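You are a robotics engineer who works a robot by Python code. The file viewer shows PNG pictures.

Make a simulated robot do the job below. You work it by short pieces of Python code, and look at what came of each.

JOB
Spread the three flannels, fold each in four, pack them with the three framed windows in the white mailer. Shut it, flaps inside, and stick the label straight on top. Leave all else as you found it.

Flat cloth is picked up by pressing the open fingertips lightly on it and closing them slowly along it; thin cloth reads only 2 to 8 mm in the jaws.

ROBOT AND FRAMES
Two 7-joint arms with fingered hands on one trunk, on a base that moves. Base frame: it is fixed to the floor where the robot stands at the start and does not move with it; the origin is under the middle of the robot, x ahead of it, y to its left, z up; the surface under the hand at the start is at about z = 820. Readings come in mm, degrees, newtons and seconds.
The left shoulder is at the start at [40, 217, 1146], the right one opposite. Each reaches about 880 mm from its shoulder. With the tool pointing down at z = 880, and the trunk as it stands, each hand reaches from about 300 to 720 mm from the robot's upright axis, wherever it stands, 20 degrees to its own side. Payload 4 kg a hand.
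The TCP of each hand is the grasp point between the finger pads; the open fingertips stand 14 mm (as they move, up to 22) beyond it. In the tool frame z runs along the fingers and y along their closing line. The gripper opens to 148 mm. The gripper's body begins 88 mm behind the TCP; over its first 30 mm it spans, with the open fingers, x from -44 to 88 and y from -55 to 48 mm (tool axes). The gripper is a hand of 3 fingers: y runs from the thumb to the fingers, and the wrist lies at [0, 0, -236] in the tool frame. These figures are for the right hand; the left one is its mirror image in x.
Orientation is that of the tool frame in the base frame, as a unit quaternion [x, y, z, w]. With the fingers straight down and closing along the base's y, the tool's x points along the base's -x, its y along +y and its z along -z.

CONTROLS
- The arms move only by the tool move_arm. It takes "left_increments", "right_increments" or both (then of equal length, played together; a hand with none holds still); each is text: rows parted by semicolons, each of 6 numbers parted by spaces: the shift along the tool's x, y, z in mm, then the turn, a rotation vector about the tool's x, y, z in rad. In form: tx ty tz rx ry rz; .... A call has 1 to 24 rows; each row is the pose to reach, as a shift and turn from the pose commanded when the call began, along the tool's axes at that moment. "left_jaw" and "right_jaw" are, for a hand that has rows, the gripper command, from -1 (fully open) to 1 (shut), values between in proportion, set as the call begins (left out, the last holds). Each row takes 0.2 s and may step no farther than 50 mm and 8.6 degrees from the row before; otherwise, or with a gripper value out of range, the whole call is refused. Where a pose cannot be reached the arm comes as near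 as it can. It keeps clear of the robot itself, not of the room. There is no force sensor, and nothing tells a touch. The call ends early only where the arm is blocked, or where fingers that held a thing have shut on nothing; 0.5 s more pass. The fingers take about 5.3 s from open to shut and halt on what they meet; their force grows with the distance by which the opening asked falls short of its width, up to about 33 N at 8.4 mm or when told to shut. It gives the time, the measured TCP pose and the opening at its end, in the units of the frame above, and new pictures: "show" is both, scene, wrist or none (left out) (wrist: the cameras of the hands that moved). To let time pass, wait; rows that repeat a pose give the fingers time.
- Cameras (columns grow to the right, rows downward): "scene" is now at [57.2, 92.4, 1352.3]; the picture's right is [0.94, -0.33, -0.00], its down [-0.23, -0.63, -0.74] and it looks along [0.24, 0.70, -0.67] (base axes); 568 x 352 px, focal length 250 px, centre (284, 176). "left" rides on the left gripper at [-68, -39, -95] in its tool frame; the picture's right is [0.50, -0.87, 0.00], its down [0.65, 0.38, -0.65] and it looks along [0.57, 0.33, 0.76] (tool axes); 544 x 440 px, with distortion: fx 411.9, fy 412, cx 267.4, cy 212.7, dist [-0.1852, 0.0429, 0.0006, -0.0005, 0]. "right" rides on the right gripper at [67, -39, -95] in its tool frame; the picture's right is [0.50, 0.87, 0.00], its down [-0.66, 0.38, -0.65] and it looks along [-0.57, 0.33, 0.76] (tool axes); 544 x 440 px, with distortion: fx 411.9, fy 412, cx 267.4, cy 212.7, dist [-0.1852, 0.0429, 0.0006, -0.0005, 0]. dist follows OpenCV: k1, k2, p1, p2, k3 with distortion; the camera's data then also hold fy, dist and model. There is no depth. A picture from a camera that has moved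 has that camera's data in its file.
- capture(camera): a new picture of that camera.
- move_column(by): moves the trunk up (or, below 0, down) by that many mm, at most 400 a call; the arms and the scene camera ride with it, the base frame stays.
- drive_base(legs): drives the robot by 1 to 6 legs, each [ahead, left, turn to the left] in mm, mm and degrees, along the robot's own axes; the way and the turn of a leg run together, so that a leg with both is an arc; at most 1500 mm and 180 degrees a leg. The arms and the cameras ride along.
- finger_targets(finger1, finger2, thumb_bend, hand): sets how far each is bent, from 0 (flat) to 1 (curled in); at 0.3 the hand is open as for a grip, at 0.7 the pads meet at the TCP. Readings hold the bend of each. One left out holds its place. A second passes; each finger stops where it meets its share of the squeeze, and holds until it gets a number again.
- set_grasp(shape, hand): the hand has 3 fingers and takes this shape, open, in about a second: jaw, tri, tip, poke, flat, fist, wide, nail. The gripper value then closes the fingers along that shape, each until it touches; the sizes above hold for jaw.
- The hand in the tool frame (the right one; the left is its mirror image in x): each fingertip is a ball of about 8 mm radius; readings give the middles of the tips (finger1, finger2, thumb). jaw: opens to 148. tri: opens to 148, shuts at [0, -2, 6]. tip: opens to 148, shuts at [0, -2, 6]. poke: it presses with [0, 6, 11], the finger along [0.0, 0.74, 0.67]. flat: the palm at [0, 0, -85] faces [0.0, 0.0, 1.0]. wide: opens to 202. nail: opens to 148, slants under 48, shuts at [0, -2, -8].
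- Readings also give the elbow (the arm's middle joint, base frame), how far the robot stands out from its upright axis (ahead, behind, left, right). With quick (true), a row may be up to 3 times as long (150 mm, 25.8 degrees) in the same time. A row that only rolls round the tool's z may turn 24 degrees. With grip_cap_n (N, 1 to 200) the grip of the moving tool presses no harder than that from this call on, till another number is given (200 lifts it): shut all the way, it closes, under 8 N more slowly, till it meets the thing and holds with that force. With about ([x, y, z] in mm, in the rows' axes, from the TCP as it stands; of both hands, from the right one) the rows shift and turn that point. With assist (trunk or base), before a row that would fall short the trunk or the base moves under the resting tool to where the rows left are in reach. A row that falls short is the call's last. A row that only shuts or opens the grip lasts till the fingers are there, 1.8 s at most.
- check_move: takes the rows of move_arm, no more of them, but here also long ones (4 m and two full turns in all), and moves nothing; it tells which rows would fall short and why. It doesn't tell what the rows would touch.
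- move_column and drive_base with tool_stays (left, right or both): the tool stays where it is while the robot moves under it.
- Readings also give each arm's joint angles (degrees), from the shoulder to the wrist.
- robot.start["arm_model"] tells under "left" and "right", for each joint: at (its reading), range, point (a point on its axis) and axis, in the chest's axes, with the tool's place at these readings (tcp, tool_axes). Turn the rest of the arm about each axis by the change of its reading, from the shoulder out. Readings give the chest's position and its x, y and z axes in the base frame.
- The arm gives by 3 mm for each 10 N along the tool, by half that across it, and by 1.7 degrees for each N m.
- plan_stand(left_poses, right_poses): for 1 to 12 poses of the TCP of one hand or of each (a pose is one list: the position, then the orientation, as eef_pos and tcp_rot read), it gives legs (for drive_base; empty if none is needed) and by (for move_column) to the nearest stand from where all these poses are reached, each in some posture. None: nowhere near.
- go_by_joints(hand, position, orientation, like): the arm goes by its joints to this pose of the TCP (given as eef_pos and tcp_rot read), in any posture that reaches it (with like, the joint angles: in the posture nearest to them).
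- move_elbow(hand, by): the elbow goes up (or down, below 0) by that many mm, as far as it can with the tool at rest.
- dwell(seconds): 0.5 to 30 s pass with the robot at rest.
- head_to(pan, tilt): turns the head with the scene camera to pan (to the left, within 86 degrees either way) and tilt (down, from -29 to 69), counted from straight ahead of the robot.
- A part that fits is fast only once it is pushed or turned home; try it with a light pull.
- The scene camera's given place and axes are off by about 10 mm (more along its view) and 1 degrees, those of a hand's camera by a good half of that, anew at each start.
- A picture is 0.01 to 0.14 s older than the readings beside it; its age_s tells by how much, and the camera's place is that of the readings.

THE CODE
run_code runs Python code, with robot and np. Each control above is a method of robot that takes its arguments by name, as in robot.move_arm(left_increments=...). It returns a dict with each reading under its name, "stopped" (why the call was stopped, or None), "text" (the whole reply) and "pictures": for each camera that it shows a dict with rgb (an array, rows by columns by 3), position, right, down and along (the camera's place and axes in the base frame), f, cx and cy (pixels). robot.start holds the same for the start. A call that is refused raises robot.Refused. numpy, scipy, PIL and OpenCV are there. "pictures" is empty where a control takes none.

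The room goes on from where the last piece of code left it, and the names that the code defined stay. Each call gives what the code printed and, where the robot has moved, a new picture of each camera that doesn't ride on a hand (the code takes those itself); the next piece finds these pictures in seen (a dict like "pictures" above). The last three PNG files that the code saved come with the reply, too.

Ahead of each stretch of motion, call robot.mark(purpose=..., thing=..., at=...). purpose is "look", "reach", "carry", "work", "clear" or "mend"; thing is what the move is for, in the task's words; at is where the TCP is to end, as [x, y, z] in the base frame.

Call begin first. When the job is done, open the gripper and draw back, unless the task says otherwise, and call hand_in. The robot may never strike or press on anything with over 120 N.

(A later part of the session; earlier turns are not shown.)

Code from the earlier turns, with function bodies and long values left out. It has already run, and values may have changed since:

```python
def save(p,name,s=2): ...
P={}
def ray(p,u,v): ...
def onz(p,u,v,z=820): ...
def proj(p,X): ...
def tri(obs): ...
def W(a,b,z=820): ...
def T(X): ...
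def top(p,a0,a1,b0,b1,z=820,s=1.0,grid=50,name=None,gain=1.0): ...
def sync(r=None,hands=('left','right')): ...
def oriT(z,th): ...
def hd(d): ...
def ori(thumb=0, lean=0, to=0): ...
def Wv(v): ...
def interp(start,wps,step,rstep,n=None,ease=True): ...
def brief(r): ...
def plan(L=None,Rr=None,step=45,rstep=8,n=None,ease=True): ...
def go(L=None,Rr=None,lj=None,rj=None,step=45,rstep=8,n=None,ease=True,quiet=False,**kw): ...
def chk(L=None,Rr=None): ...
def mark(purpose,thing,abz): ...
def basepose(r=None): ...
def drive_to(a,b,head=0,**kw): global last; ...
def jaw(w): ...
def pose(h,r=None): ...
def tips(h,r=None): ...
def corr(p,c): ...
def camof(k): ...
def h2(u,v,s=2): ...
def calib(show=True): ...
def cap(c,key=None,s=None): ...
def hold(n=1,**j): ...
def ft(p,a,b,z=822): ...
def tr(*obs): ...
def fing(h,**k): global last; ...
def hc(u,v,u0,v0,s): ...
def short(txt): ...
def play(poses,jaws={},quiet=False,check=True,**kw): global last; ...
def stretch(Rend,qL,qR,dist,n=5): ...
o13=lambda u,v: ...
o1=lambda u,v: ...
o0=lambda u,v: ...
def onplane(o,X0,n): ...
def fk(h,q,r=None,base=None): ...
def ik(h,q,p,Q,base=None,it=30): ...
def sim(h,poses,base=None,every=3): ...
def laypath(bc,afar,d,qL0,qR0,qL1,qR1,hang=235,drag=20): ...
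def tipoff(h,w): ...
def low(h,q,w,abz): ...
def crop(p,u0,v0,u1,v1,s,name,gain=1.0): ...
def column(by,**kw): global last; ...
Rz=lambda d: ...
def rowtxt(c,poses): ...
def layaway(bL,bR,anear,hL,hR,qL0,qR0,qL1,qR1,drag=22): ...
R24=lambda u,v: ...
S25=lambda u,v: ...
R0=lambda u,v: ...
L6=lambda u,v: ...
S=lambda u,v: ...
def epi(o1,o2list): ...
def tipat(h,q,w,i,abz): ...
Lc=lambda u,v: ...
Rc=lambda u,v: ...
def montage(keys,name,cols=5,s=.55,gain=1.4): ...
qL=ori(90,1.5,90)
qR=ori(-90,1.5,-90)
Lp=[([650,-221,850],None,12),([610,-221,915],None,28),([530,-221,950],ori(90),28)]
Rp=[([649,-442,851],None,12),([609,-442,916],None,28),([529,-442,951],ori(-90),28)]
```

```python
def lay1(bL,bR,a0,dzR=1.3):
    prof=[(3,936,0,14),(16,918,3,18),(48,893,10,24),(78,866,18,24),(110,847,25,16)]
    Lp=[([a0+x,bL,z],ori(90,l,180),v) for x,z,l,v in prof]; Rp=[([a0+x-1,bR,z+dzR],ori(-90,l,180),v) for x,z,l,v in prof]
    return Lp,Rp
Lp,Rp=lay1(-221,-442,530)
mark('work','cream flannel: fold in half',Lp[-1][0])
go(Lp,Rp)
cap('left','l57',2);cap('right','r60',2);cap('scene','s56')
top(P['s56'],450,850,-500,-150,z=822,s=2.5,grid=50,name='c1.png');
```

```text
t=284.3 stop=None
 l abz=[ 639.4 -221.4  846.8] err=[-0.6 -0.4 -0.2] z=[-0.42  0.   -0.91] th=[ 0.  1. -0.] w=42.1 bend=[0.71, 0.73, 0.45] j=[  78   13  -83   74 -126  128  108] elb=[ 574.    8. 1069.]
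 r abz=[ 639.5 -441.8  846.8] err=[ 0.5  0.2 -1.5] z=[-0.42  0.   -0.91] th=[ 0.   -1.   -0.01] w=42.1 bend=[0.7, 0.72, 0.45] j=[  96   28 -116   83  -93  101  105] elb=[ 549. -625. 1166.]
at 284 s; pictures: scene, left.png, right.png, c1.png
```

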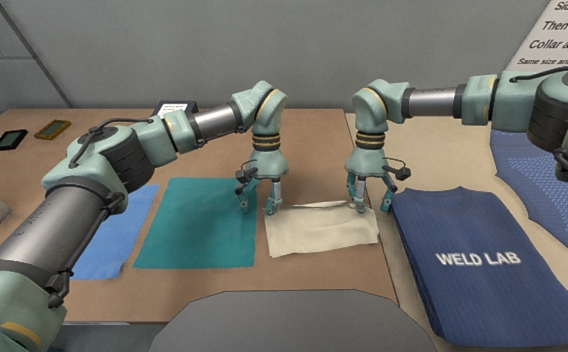

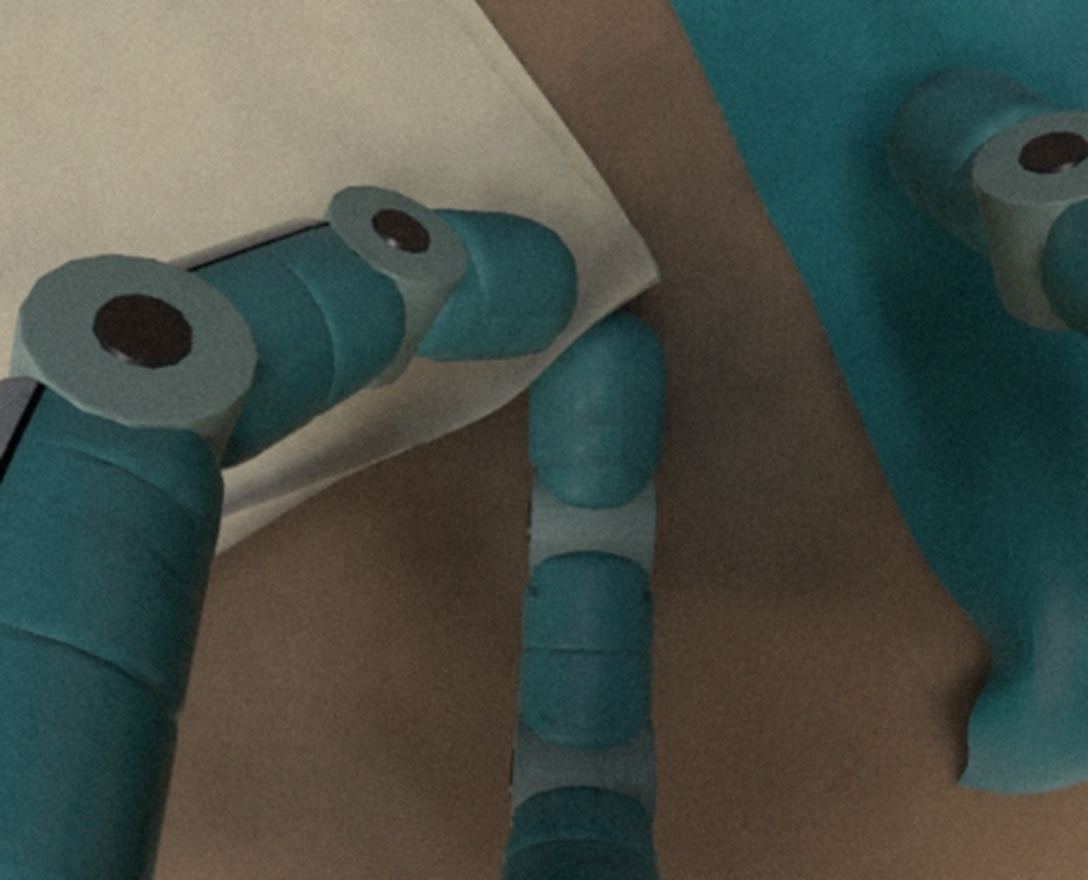

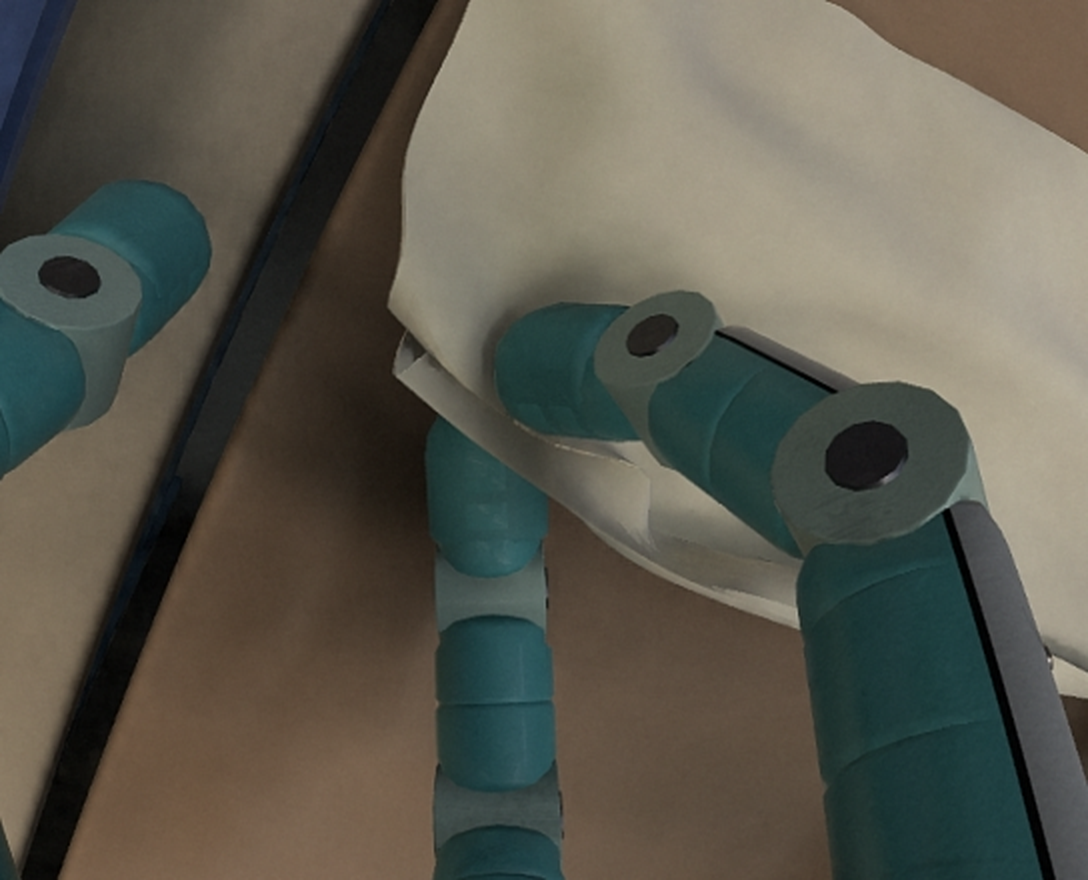

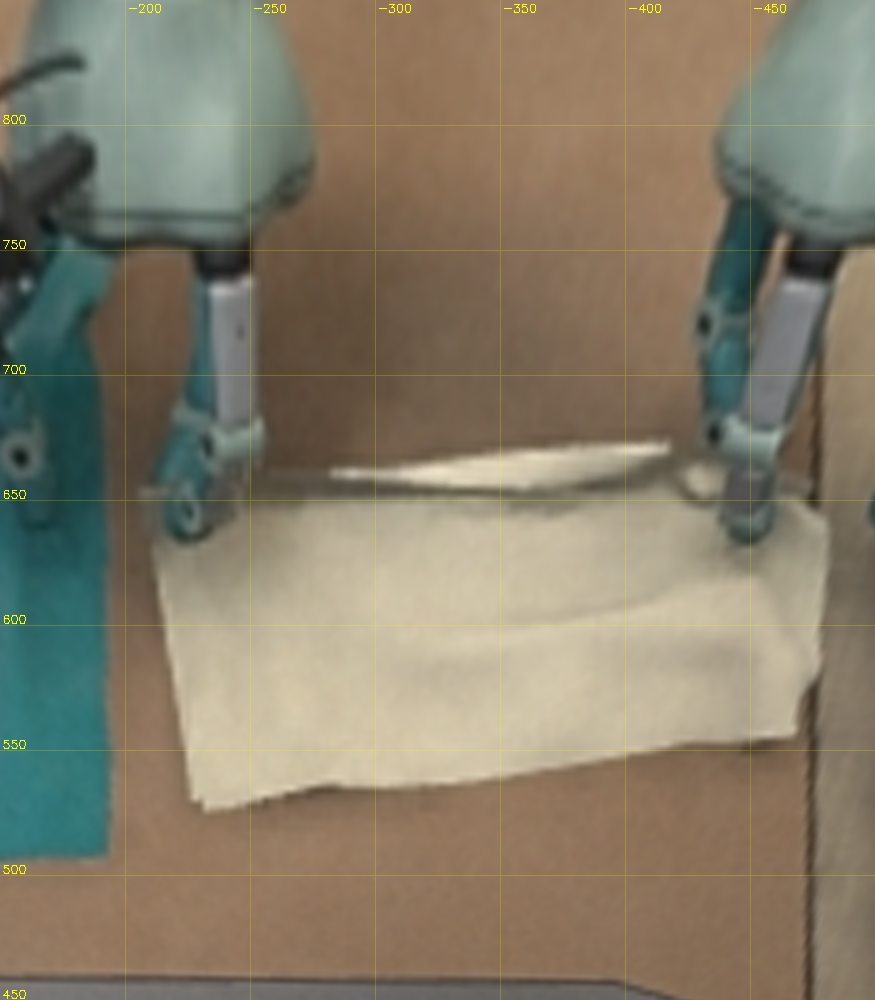

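```python
def rel1(bL,bR,a1,dzR=1.3):
    prof=[(6,848,25),(13,850,25),(20,854,24),(26,861,22),(30,872,18)]
    return [([a1+x,bL,z],ori(90,l,180),100) for x,z,l in prof],[([a1+x-1,bR,z+dzR],ori(-90,l,180),100) for x,z,l in prof]
def rows(wl): return [(Wv(w[0]),w[1]) for w in wl]
Lp,Rp=rel1(-221,-442,640)
mark('clear','cream flannel',[690,-200,905])
play({'left':rows(Lp),'right':rows(Rp)},{'left':jaw(92),'right':jaw(92)},quiet=True)
go([([680,-180,915],ori(60))],[([690,-400,905],ori(-45))])
cap('left','l58',2);cap('right','r61',2);cap('scene','s57')
top(P['s57'],450,850,-500,-150,z=822,s=2.5,grid=50,name='c1.png');
```

```text
t=288.1 stop=None
 l abz=[ 679.9 -180.4  914.4] err=[-0.1 -0.4 -0.6] z=[-0.  0. -1.] th=[ 0.5   0.87 -0.  ] w=93.9 bend=[0.45, 0.45, 0.45] j=[  86   24  -83   96 -133  119   93] elb=[ 565.   75. 1125.]
 r abz=[ 691.  -400.   903.4] err=[ 1.  -0.  -1.6] z=[ 0. -0. -1.] th=[ 0.71 -0.71  0.  ] w=95.2 bend=[0.45, 0.45, 0.44] j=[ 105   28 -113   97 -104   87   84] elb=[ 541. -627. 1217.]
at 288 s; pictures: scene, left.png, right.png, c1.png
```

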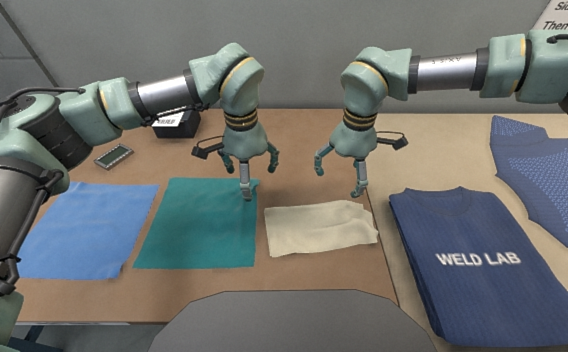

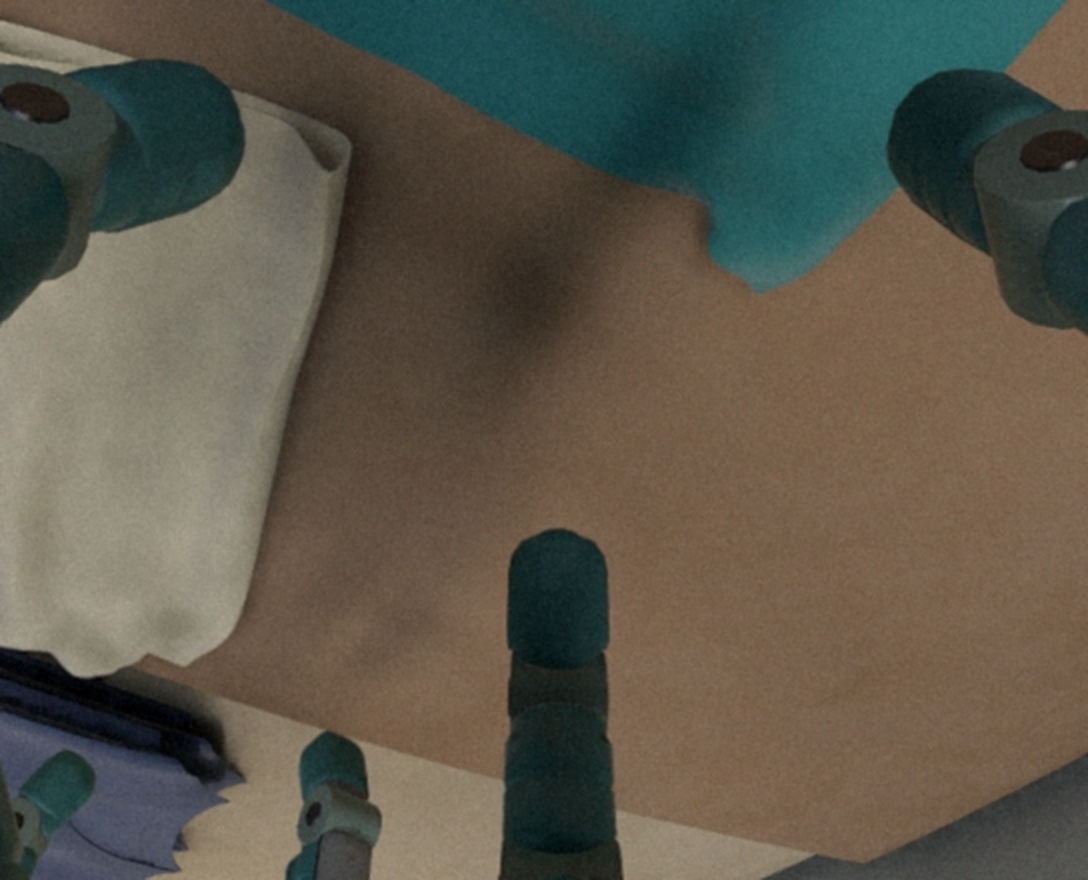

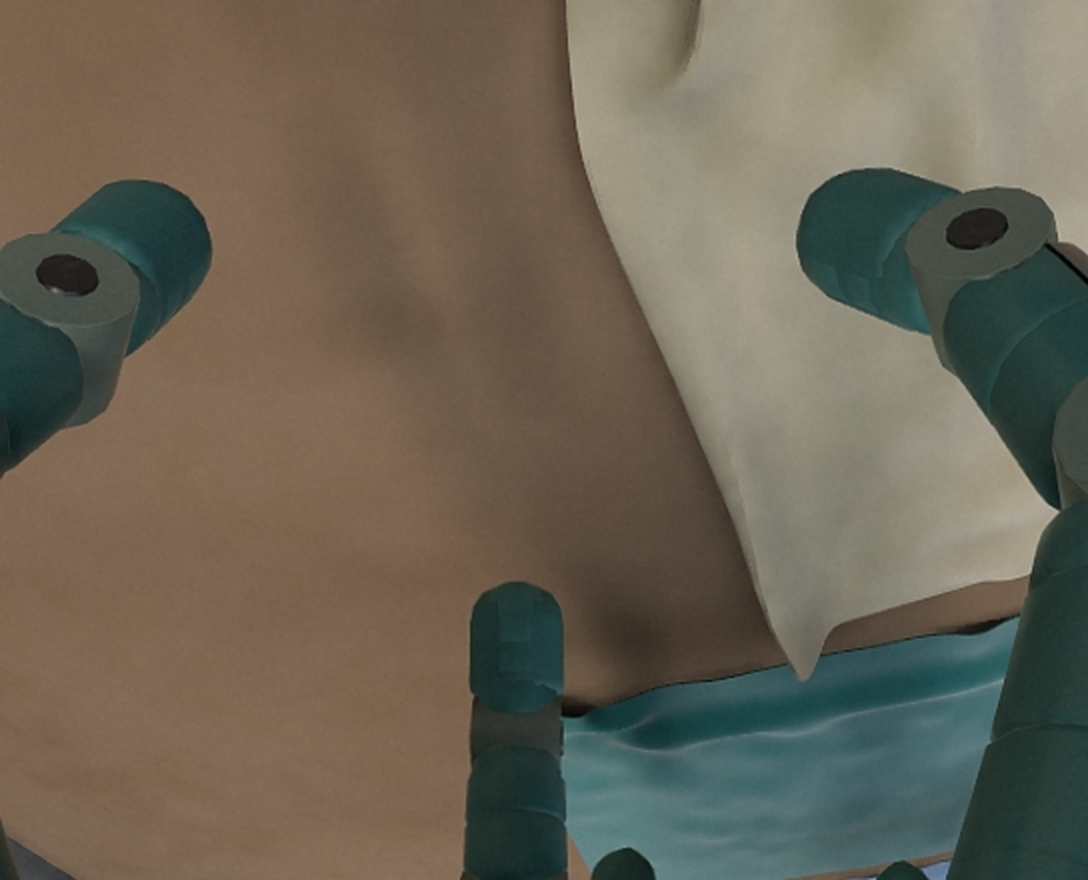

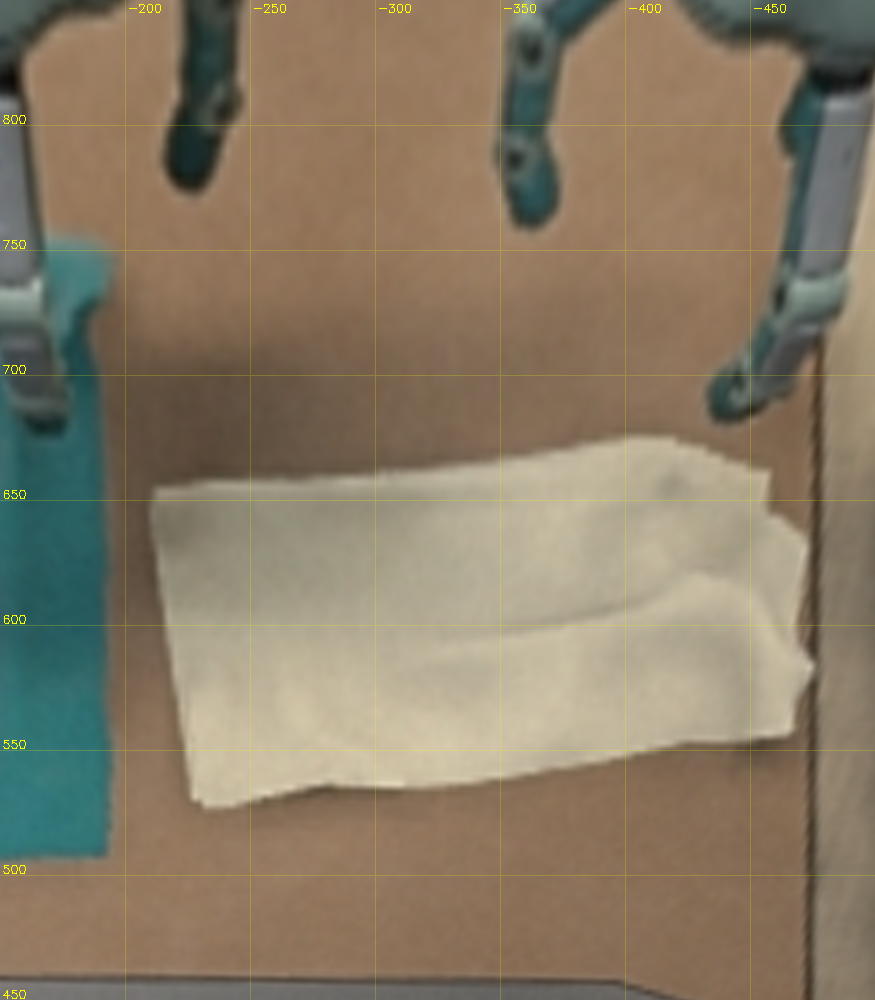

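```python
q2=ori(6)
c2=np.array([607,-340.5,0])+31.7*hd(6)
mark('reach','cream flannel, middle of the strip',c2+[0,0,837])
go(Rr=[(c2+[0,0,865],q2,30),(c2+[0,0,837],q2,12)],rj=jaw(110))
print([T(x).round(1) for x in tips('right')])
mark('work','cream flannel: pinch the middle line',c2+[0,0,837])
fing('right',finger1=.76,finger2=.76)
print([T(x).round(1) for x in tips('right')])
cap('left','l59',2);cap('right','r62',2);cap('scene','s58')
top(P['s58'],450,850,-500,-150,z=822,s=2.5,grid=50,name='c1.png');
```

```text
t=290.4 stop=None
 l abz=[ 679.7 -180.3  914.2] err=[-0.3 -0.3 -0.8] z=[-0.01  0.   -1.  ] th=[ 0.5   0.87 -0.  ] w=93.9 bend=[0.45, 0.45, 0.45] j=[  86   24  -83   96 -133  119   93] elb=[ 565.   75. 1125.]
 r abz=[ 639.2 -337.   835.5] err=[ 0.7  0.1 -1.5] z=[-0. -0. -1.] th=[ 0.99  0.1  -0.  ] w=108.9 bend=[0.4, 0.41, 0.41] j=[ 100   21 -117  104 -109   77   53] elb=[ 563. -581. 1189.]
[array([ 614.4, -394.4,  829.1]), array([ 602.9, -286.6,  829.1]), array([ 701.2, -330.1,  829.6])]
t=291.8 stop=None
 l abz=[ 678.9 -180.1  914.9] err=[-1.1 -0.1 -0.1] z=[-0.01  0.   -1.  ] th=[ 0.5   0.87 -0.  ] w=93.9 bend=[0.45, 0.45, 0.45] j=[  86   24  -83   97 -133  119   93] elb=[ 565.   75. 1125.]
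 r abz=[ 639.3 -337.1  835.5] err=[ 0.8  0.1 -1.5] z=[-0. -0. -1.] th=[ 1.   0.1 -0. ] w=52.3 bend=[0.71, 0.7, 0.42] j=[ 100   21 -117  104 -109   77   53] elb=[ 563. -581. 1189.]
[[7.9, 3.0, 2.8], [-8.6, 4.2, 2.7], [-0.7, -62.4, 5.7]]
[array([ 637.1, -345.3,  832.7]), array([ 634.3, -329. ,  832.8]), array([ 701.3, -330.2,  829.6])]
at 292 s; pictures: scene, left.png, right.png, c1.png
```

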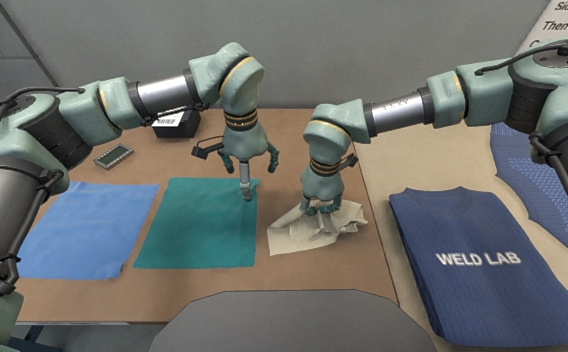

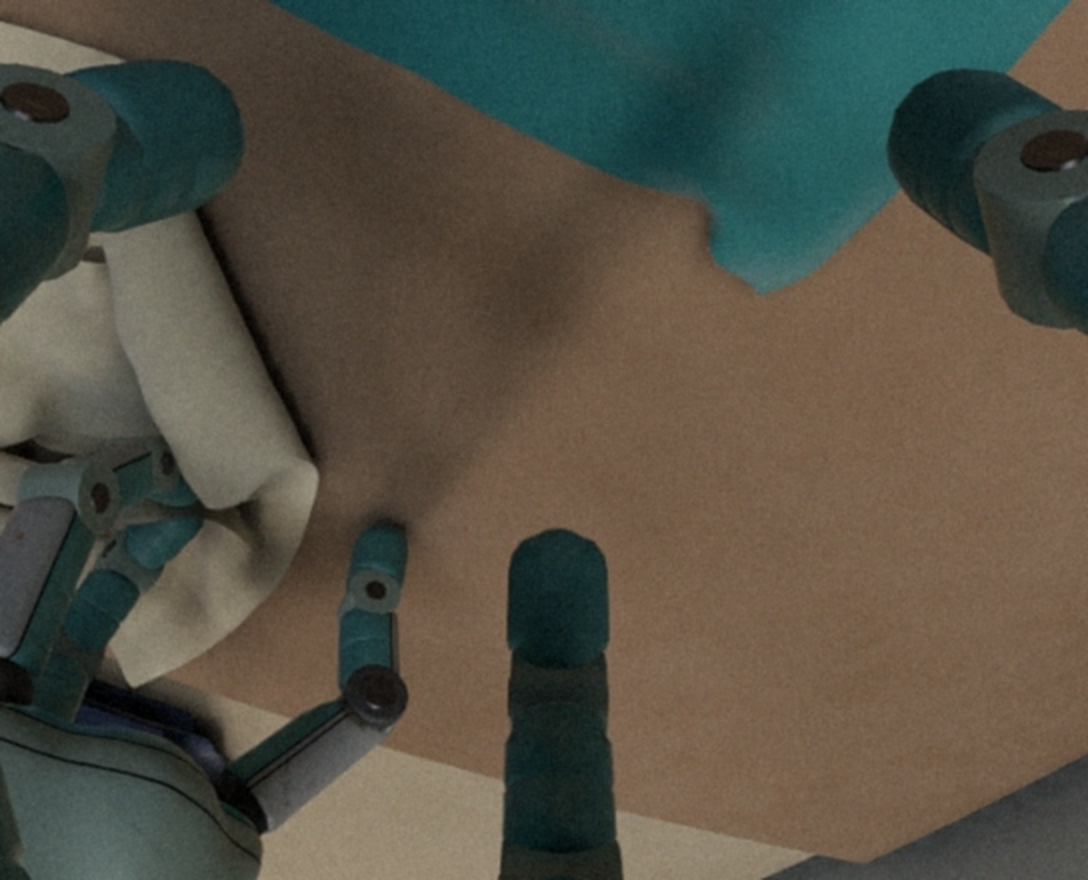

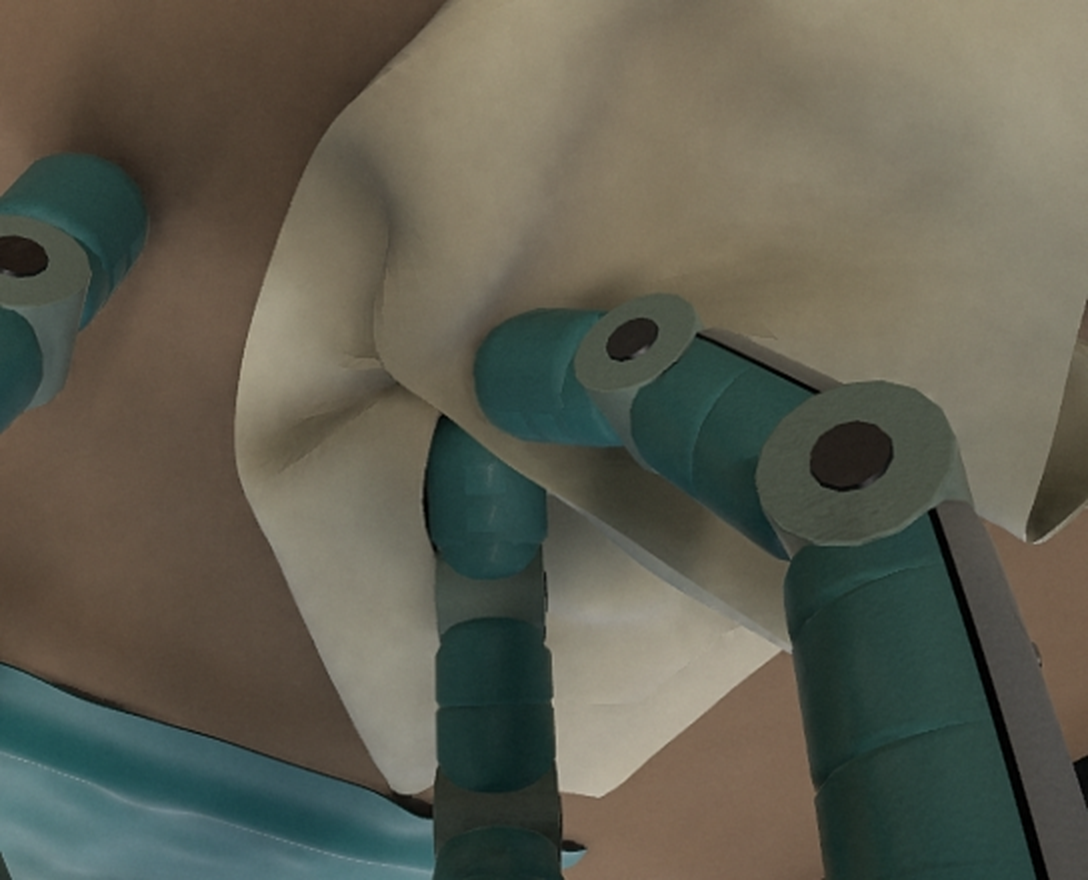

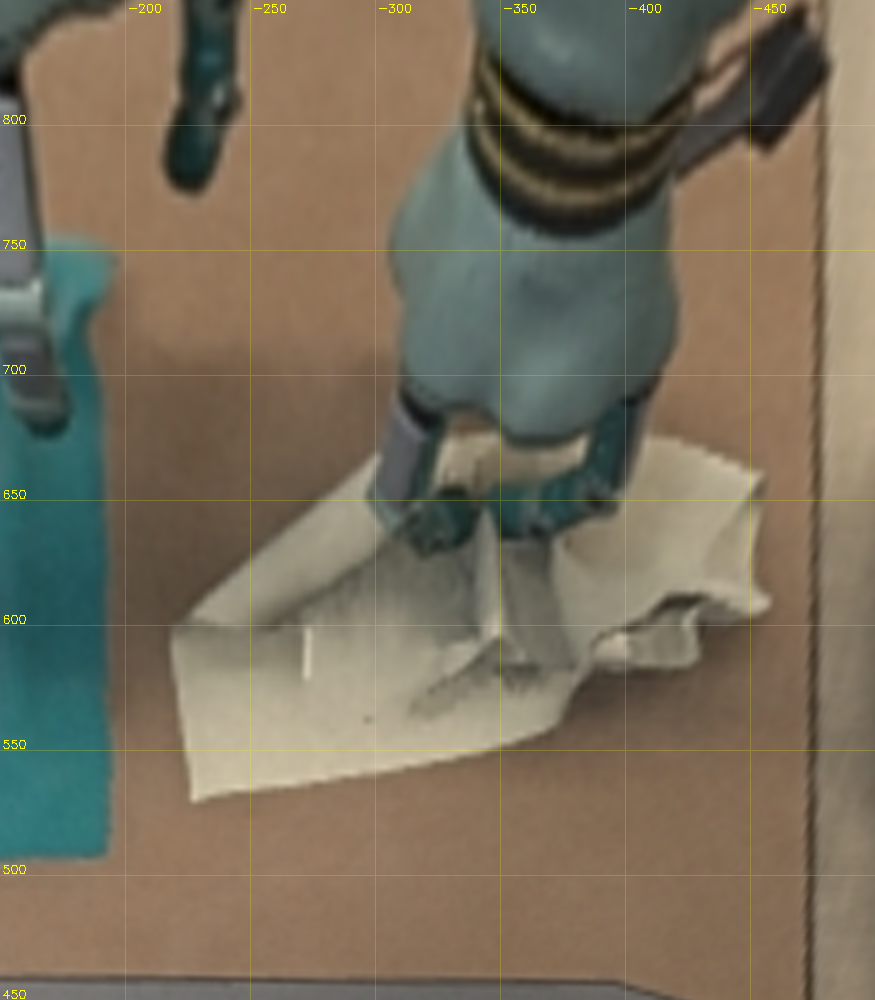

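```python
mark('mend','cream flannel: smooth the top layer back',c2+[0,0,836])
go(Rr=[(c2+[0,0,835.8],q2,12)],quiet=True)
fing('right',finger1=.38,finger2=.38)
print([T(x).round(1) for x in tips('right')])
cap('left','l60',2);cap('right','r63',2);cap('scene','s59')
top(P['s59'],450,850,-500,-150,z=822,s=2.5,grid=50,name='c1.png');
```

```text
t=294.1 stop=None
 l abz=[ 679.2 -180.3  914.3] err=[-0.8 -0.3 -0.7] z=[-0.01  0.   -1.  ] th=[ 0.5   0.87 -0.  ] w=93.9 bend=[0.45, 0.45, 0.45] j=[  86   24  -83   96 -133  119   93] elb=[ 565.   75. 1125.]
 r abz=[ 640.3 -336.9  836.3] err=[1.8 0.3 0.5] z=[-0. -0. -1.] th=[ 1.   0.1 -0. ] w=93.3 bend=[0.41, 0.42, 0.42] j=[ 100   21 -117  104 -108   77   53] elb=[ 563. -581. 1189.]
[[52.8, 31.1, 7.6], [-51.9, 29.7, 6.7], [-0.7, -62.4, 5.7]]
[array([ 614.6, -392.5,  828.9]), array([ 605.5, -288.2,  829.6]), array([ 702.3, -330. ,  830.4])]
at 295 s; pictures: scene, left.png, right.png, c1.png
```

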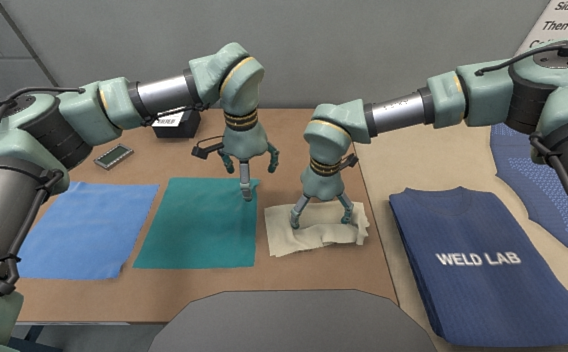

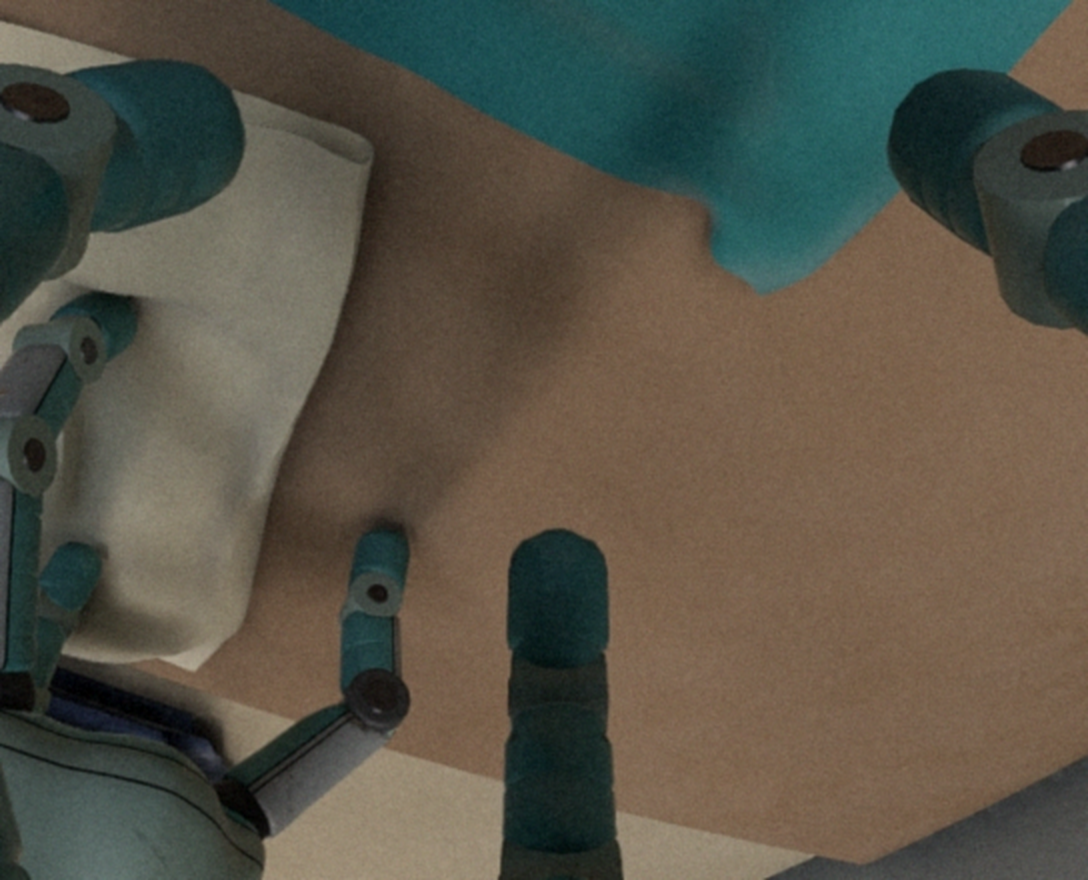

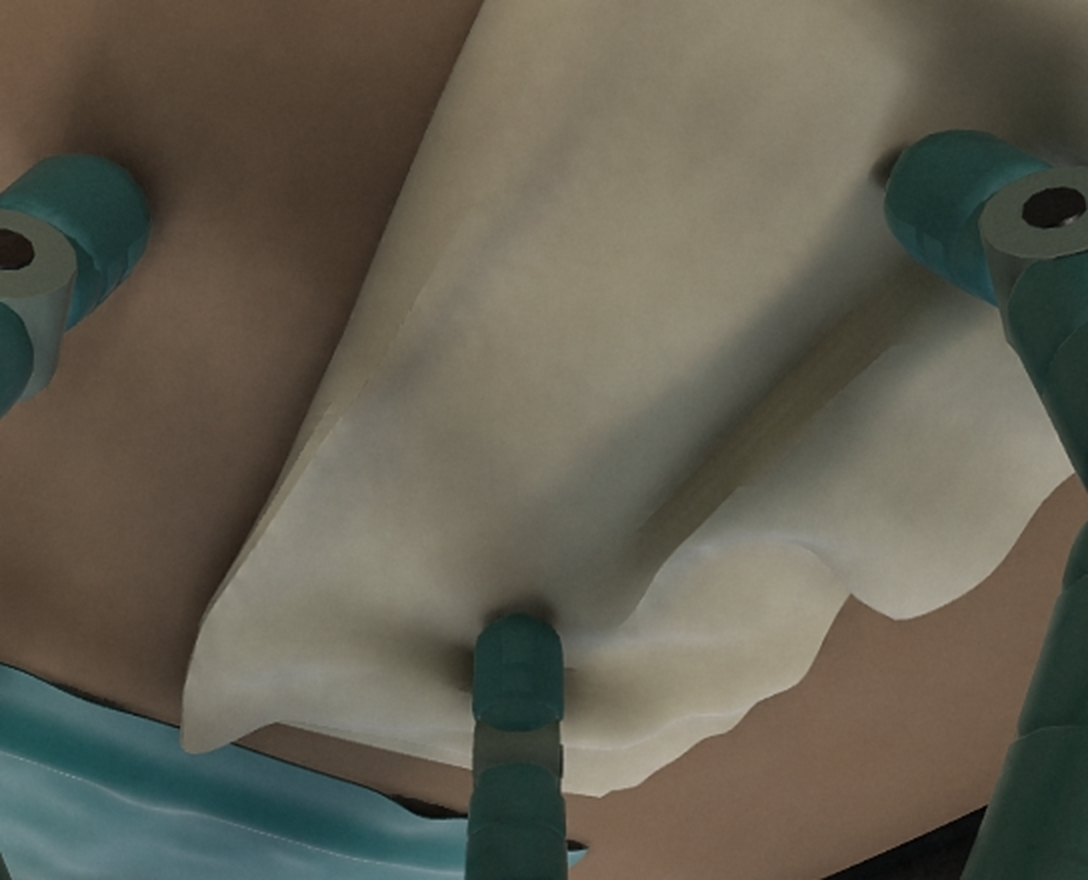

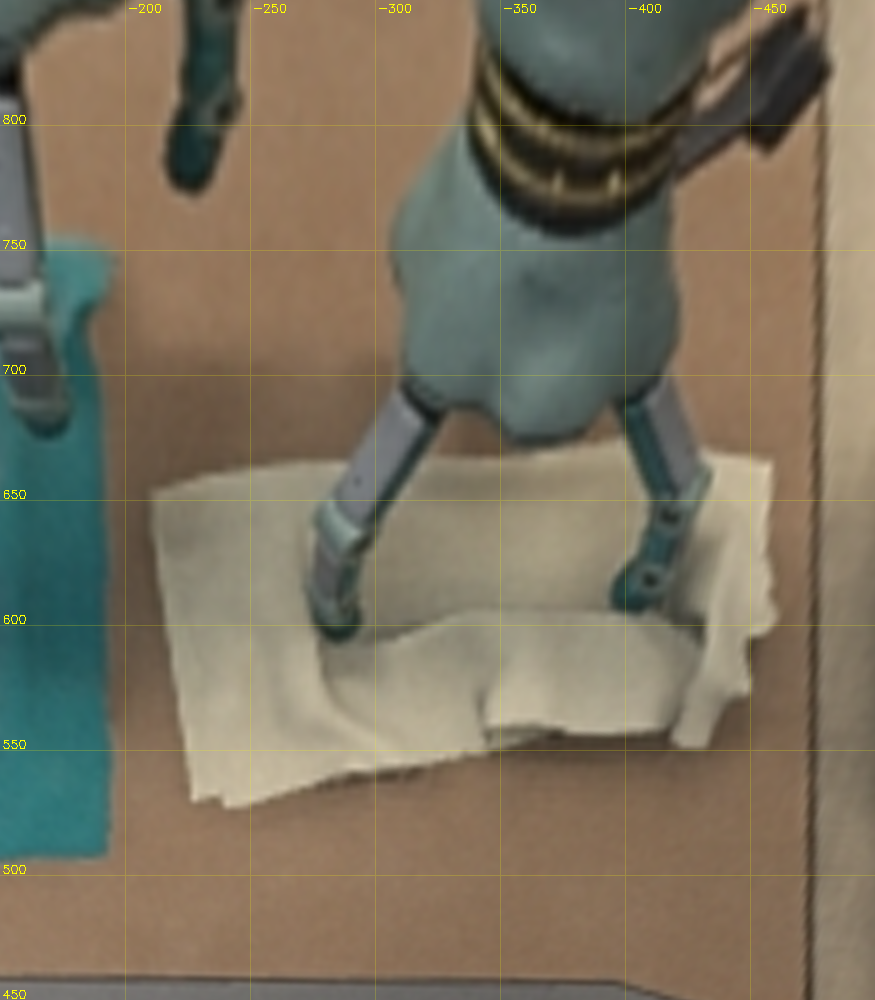

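```python
for z in (822,828,834):
    print(z,'r',[T(onz(P['r63'],*h2(u,v),z)).round()[:2].tolist() for u,v in ((483,0),(400,200),(330,385),(260,520),(205,615),(183,740))])
    print(z,'l',[T(onz(P['l60'],*h2(u,v),z)).round()[:2].tolist() for u,v in ((372,150),(355,260),(325,370),(280,460),(250,590),(200,668))])
    print(z,'s',[T(onz(P['s59'],u,v,z)).round()[:2].tolist() for u,v in ((265,208),(285,203.5),(300,203),(352,201),(362,203))])
```

```text
822 r [[673.0, -382.0], [668.0, -353.0], [662.0, -318.0], [659.0, -281.0], [658.0, -245.0], [644.0, -184.0]]
822 l [[648.0, -210.0], [656.0, -238.0], [662.0, -275.0], [662.0, -315.0], [673.0, -384.0], [670.0, -449.0]]
822 s [[653.0, -213.0], [666.0, -263.0], [667.0, -301.0], [670.0, -433.0], [663.0, -457.0]]
828 r [[674.0, -383.0], [669.0, -356.0], [663.0, -323.0], [660.0, -288.0], [659.0, -254.0], [646.0, -196.0]]
828 l [[648.0, -207.0], [656.0, -235.0], [662.0, -270.0], [662.0, -309.0], [672.0, -375.0], [669.0, -438.0]]
828 s [[649.0, -214.0], [662.0, -263.0], [662.0, -300.0], [665.0, -431.0], [659.0, -455.0]]
834 r [[674.0, -384.0], [670.0, -359.0], [664.0, -328.0], [662.0, -295.0], [661.0, -263.0], [649.0, -209.0]]
834 l [[648.0, -204.0], [655.0, -231.0], [661.0, -265.0], [661.0, -302.0], [671.0, -367.0], [668.0, -428.0]]
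834 s [[645.0, -214.0], [657.0, -263.0], [658.0, -300.0], [661.0, -429.0], [655.0, -453.0]]
at 295 s; pictures: none, as the robot has not moved
```

```python
q2=ori(96)
mark('reach','cream flannel, middle of the spine',[660,-372,862])
Lp=[([680,-200,915],ori(65)),([665,-300,890],ori(85)),([660,-372,860],q2)]
Rp=[(c2+[0,0,862],None,15),([610,-440,915],ori(-10)),([570,-560,950],ori(-30))]
pp=plan(Lp,Rp); print([round(float(np.linalg.norm(a[0]-b[0]))) for a,b in zip(pp['left'],pp['right'])]); sim('left',pp['left'],every=100)
play(pp,{'left':-1})
fing('left',finger1=.67,finger2=.67)
print([T(x).round(1) for x in tips('left')])
cap('left','l61',2);cap('right','r64',2);cap('scene','s60')
top(P['l61'],540,720,-480,-230,z=826,s=4,grid=20,name='c1.png',gain=1.4);
```

```text
[169, 143, 133, 142, 155, 173, 194, 216, 227]
l 0 [ 680. -190.  915.] q [  86   22  -82   95 -133  119   95] e0 elb [ 568.   65. 1122.] wr [ 680. -190. 1151.]
l 8 [ 660. -372.  860.] q [  77   -5  -80   74 -146  120  133] e0 elb [ 572. -108. 1069.] wr [ 660. -372. 1096.]
t=296.9 stop=None
 l abz=[ 659.1 -373.2  859.3] err=[-0.9 -1.2 -0.7] z=[-0.  0. -1.] th=[-0.11  0.99  0.  ] w=147.2 bend=[0.3, 0.3, 0.31] j=[  79   -5  -82   75 -143  118  135] elb=[ 573. -106. 1077.]
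 r abz=[ 570.5 -560.5  948.3] err=[ 0.5 -0.5 -1.7] z=[-0.  0. -1.] th=[ 0.87 -0.5  -0.  ] w=97.8 bend=[0.38, 0.38, 0.4] j=[ 122   59 -123  124 -107   93   61] elb=[ 399. -777. 1241.]
t=298.2 stop=None
 l abz=[ 659.  -373.5  859.6] err=[-1.  -1.5 -0.4] z=[-0.  0. -1.] th=[-0.11  0.99  0.  ] w=75.7 bend=[0.66, 0.66, 0.33] j=[  79   -5  -82   75 -143  118  135] elb=[ 573. -106. 1077.]
 r abz=[ 570.4 -560.8  948.1] err=[ 0.4 -0.8 -1.9] z=[-0.  0. -1.] th=[ 0.87 -0.5  -0.  ] w=97.8 bend=[0.38, 0.38, 0.4] j=[ 122   59 -123  124 -107   93   61] elb=[ 399. -777. 1241.]
[[-13.1, 7.6, 6.3], [14.9, 7.2, 5.7], [-0.4, -82.6, 5.9]]
[array([ 646.8, -382.4,  853.3]), array([ 674.6, -379. ,  853.8]), array([ 649.9, -291.3,  854.1])]
at 298 s; pictures: scene, left.png, right.png, c1.png
```

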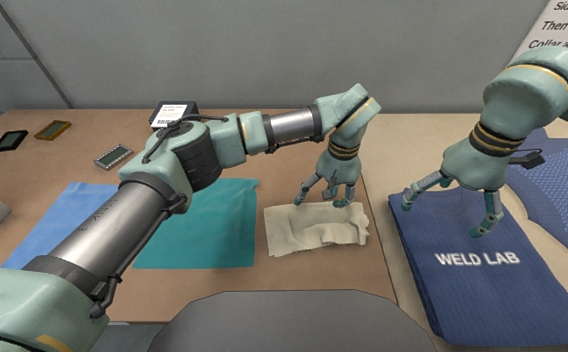

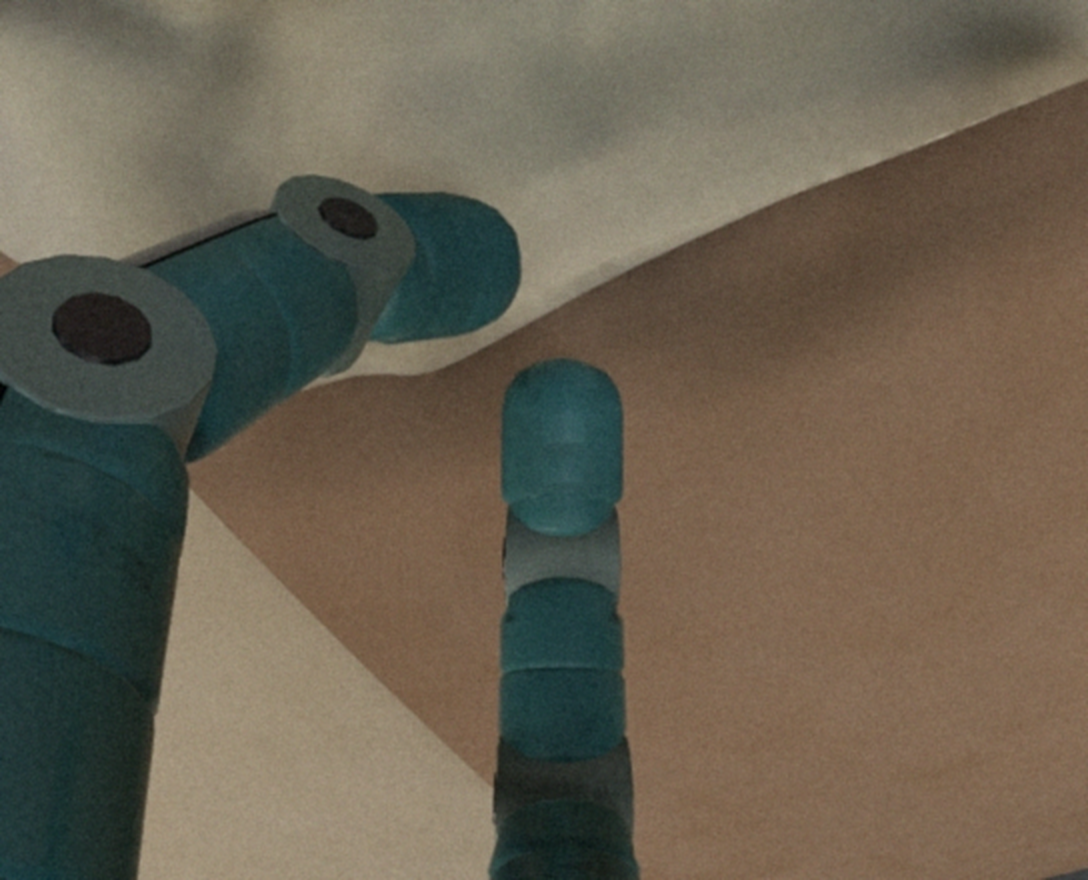

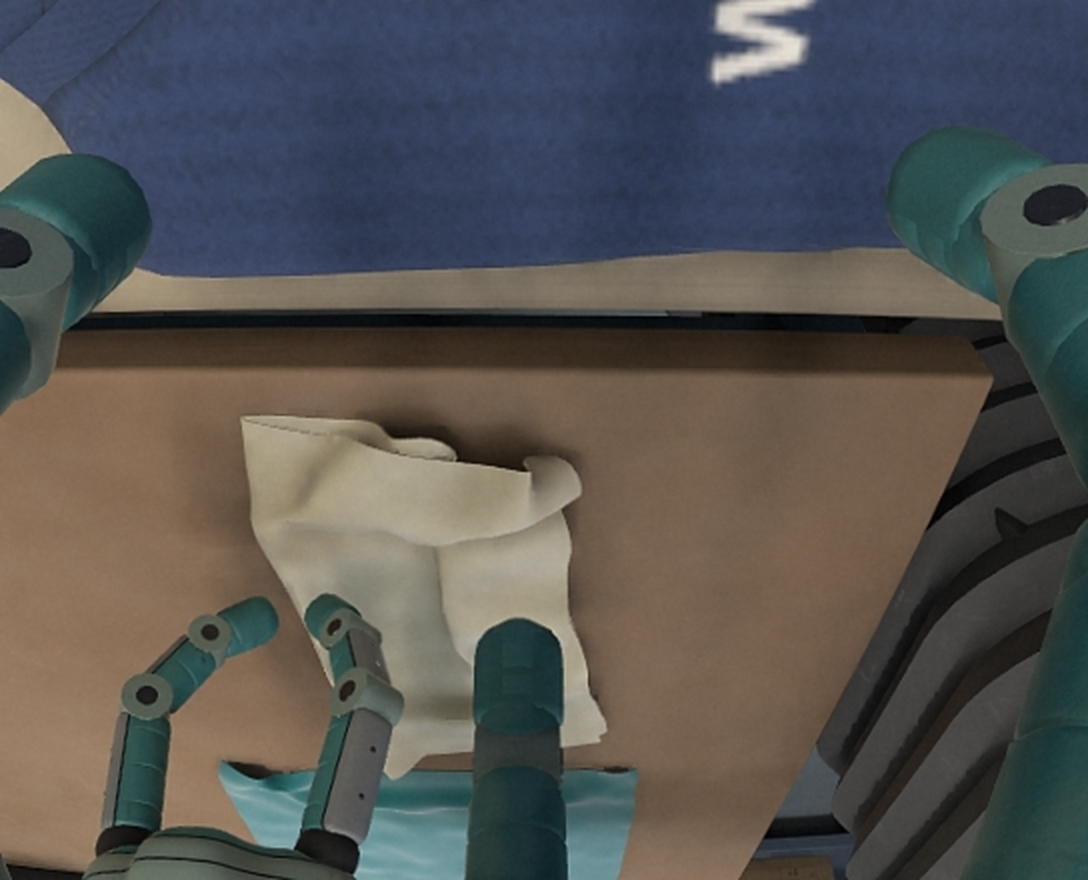

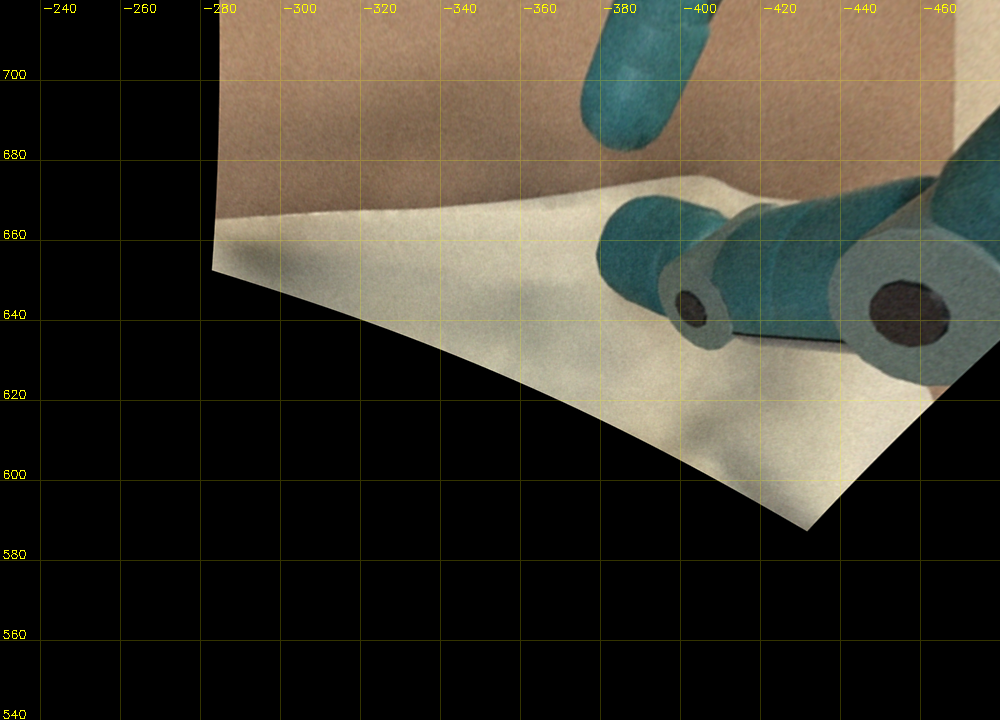

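```python
go(L=[([659.5,-370,834.6],q2,12)])
print([T(x).round(1) for x in tips('left')])
mark('work','cream flannel: pinch the spine at its middle',[659.5,-370,834.6])
fing('left',thumb_bend=.76)
print([T(x).round(1) for x in tips('left')])
cap('left','l62',2);cap('right','r65',2);cap('scene','s61')
top(P['s61'],450,850,-500,-150,z=822,s=2.5,grid=50,name='c1.png');
```

```text
t=299.3 stop=None
 l abz=[ 658.5 -371.7  835.6] err=[-1.  -1.7  1. ] z=[-0.  0. -1.] th=[-0.11  0.99  0.  ] w=74.6 bend=[0.67, 0.67, 0.33] j=[  76   -5  -83   74 -144  116  136] elb=[ 569. -105. 1061.]
 r abz=[ 570.1 -560.8  948.3] err=[ 0.1 -0.8 -1.7] z=[-0.  0. -1.] th=[ 0.87 -0.5  -0.  ] w=97.8 bend=[0.38, 0.38, 0.4] j=[ 122   59 -123  124 -107   93   61] elb=[ 399. -777. 1241.]
[array([ 647.1, -380.2,  829. ]), array([ 671.1, -377.4,  830. ]), array([ 649.4, -289.6,  830.1])]
t=300.7 stop=None
 l abz=[ 658.6 -370.8  835.7] err=[-0.9 -0.8  1.1] z=[-0.    0.01 -1.  ] th=[-0.11  0.99  0.01] w=1.3 bend=[0.67, 0.67, 0.71] j=[  76   -5  -83   74 -144  116  136] elb=[ 569. -105. 1061.]
 r abz=[ 570.1 -560.6  948.3] err=[ 0.1 -0.6 -1.7] z=[-0.  0. -1.] th=[ 0.87 -0.5  -0.  ] w=97.8 bend=[0.38, 0.38, 0.4] j=[ 122   59 -123  124 -107   93   61] elb=[ 399. -777. 1241.]
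[[-10.9, 7.5, 5.4], [12.4, 8.0, 6.1], [0.2, -2.9, 2.0]]
[array([ 648.5, -379.3,  830.3]), array([ 671.8, -377.4,  829.5]), array([ 658.5, -367.8,  833.7])]
at 301 s; pictures: scene, left.png, right.png, c1.png
```

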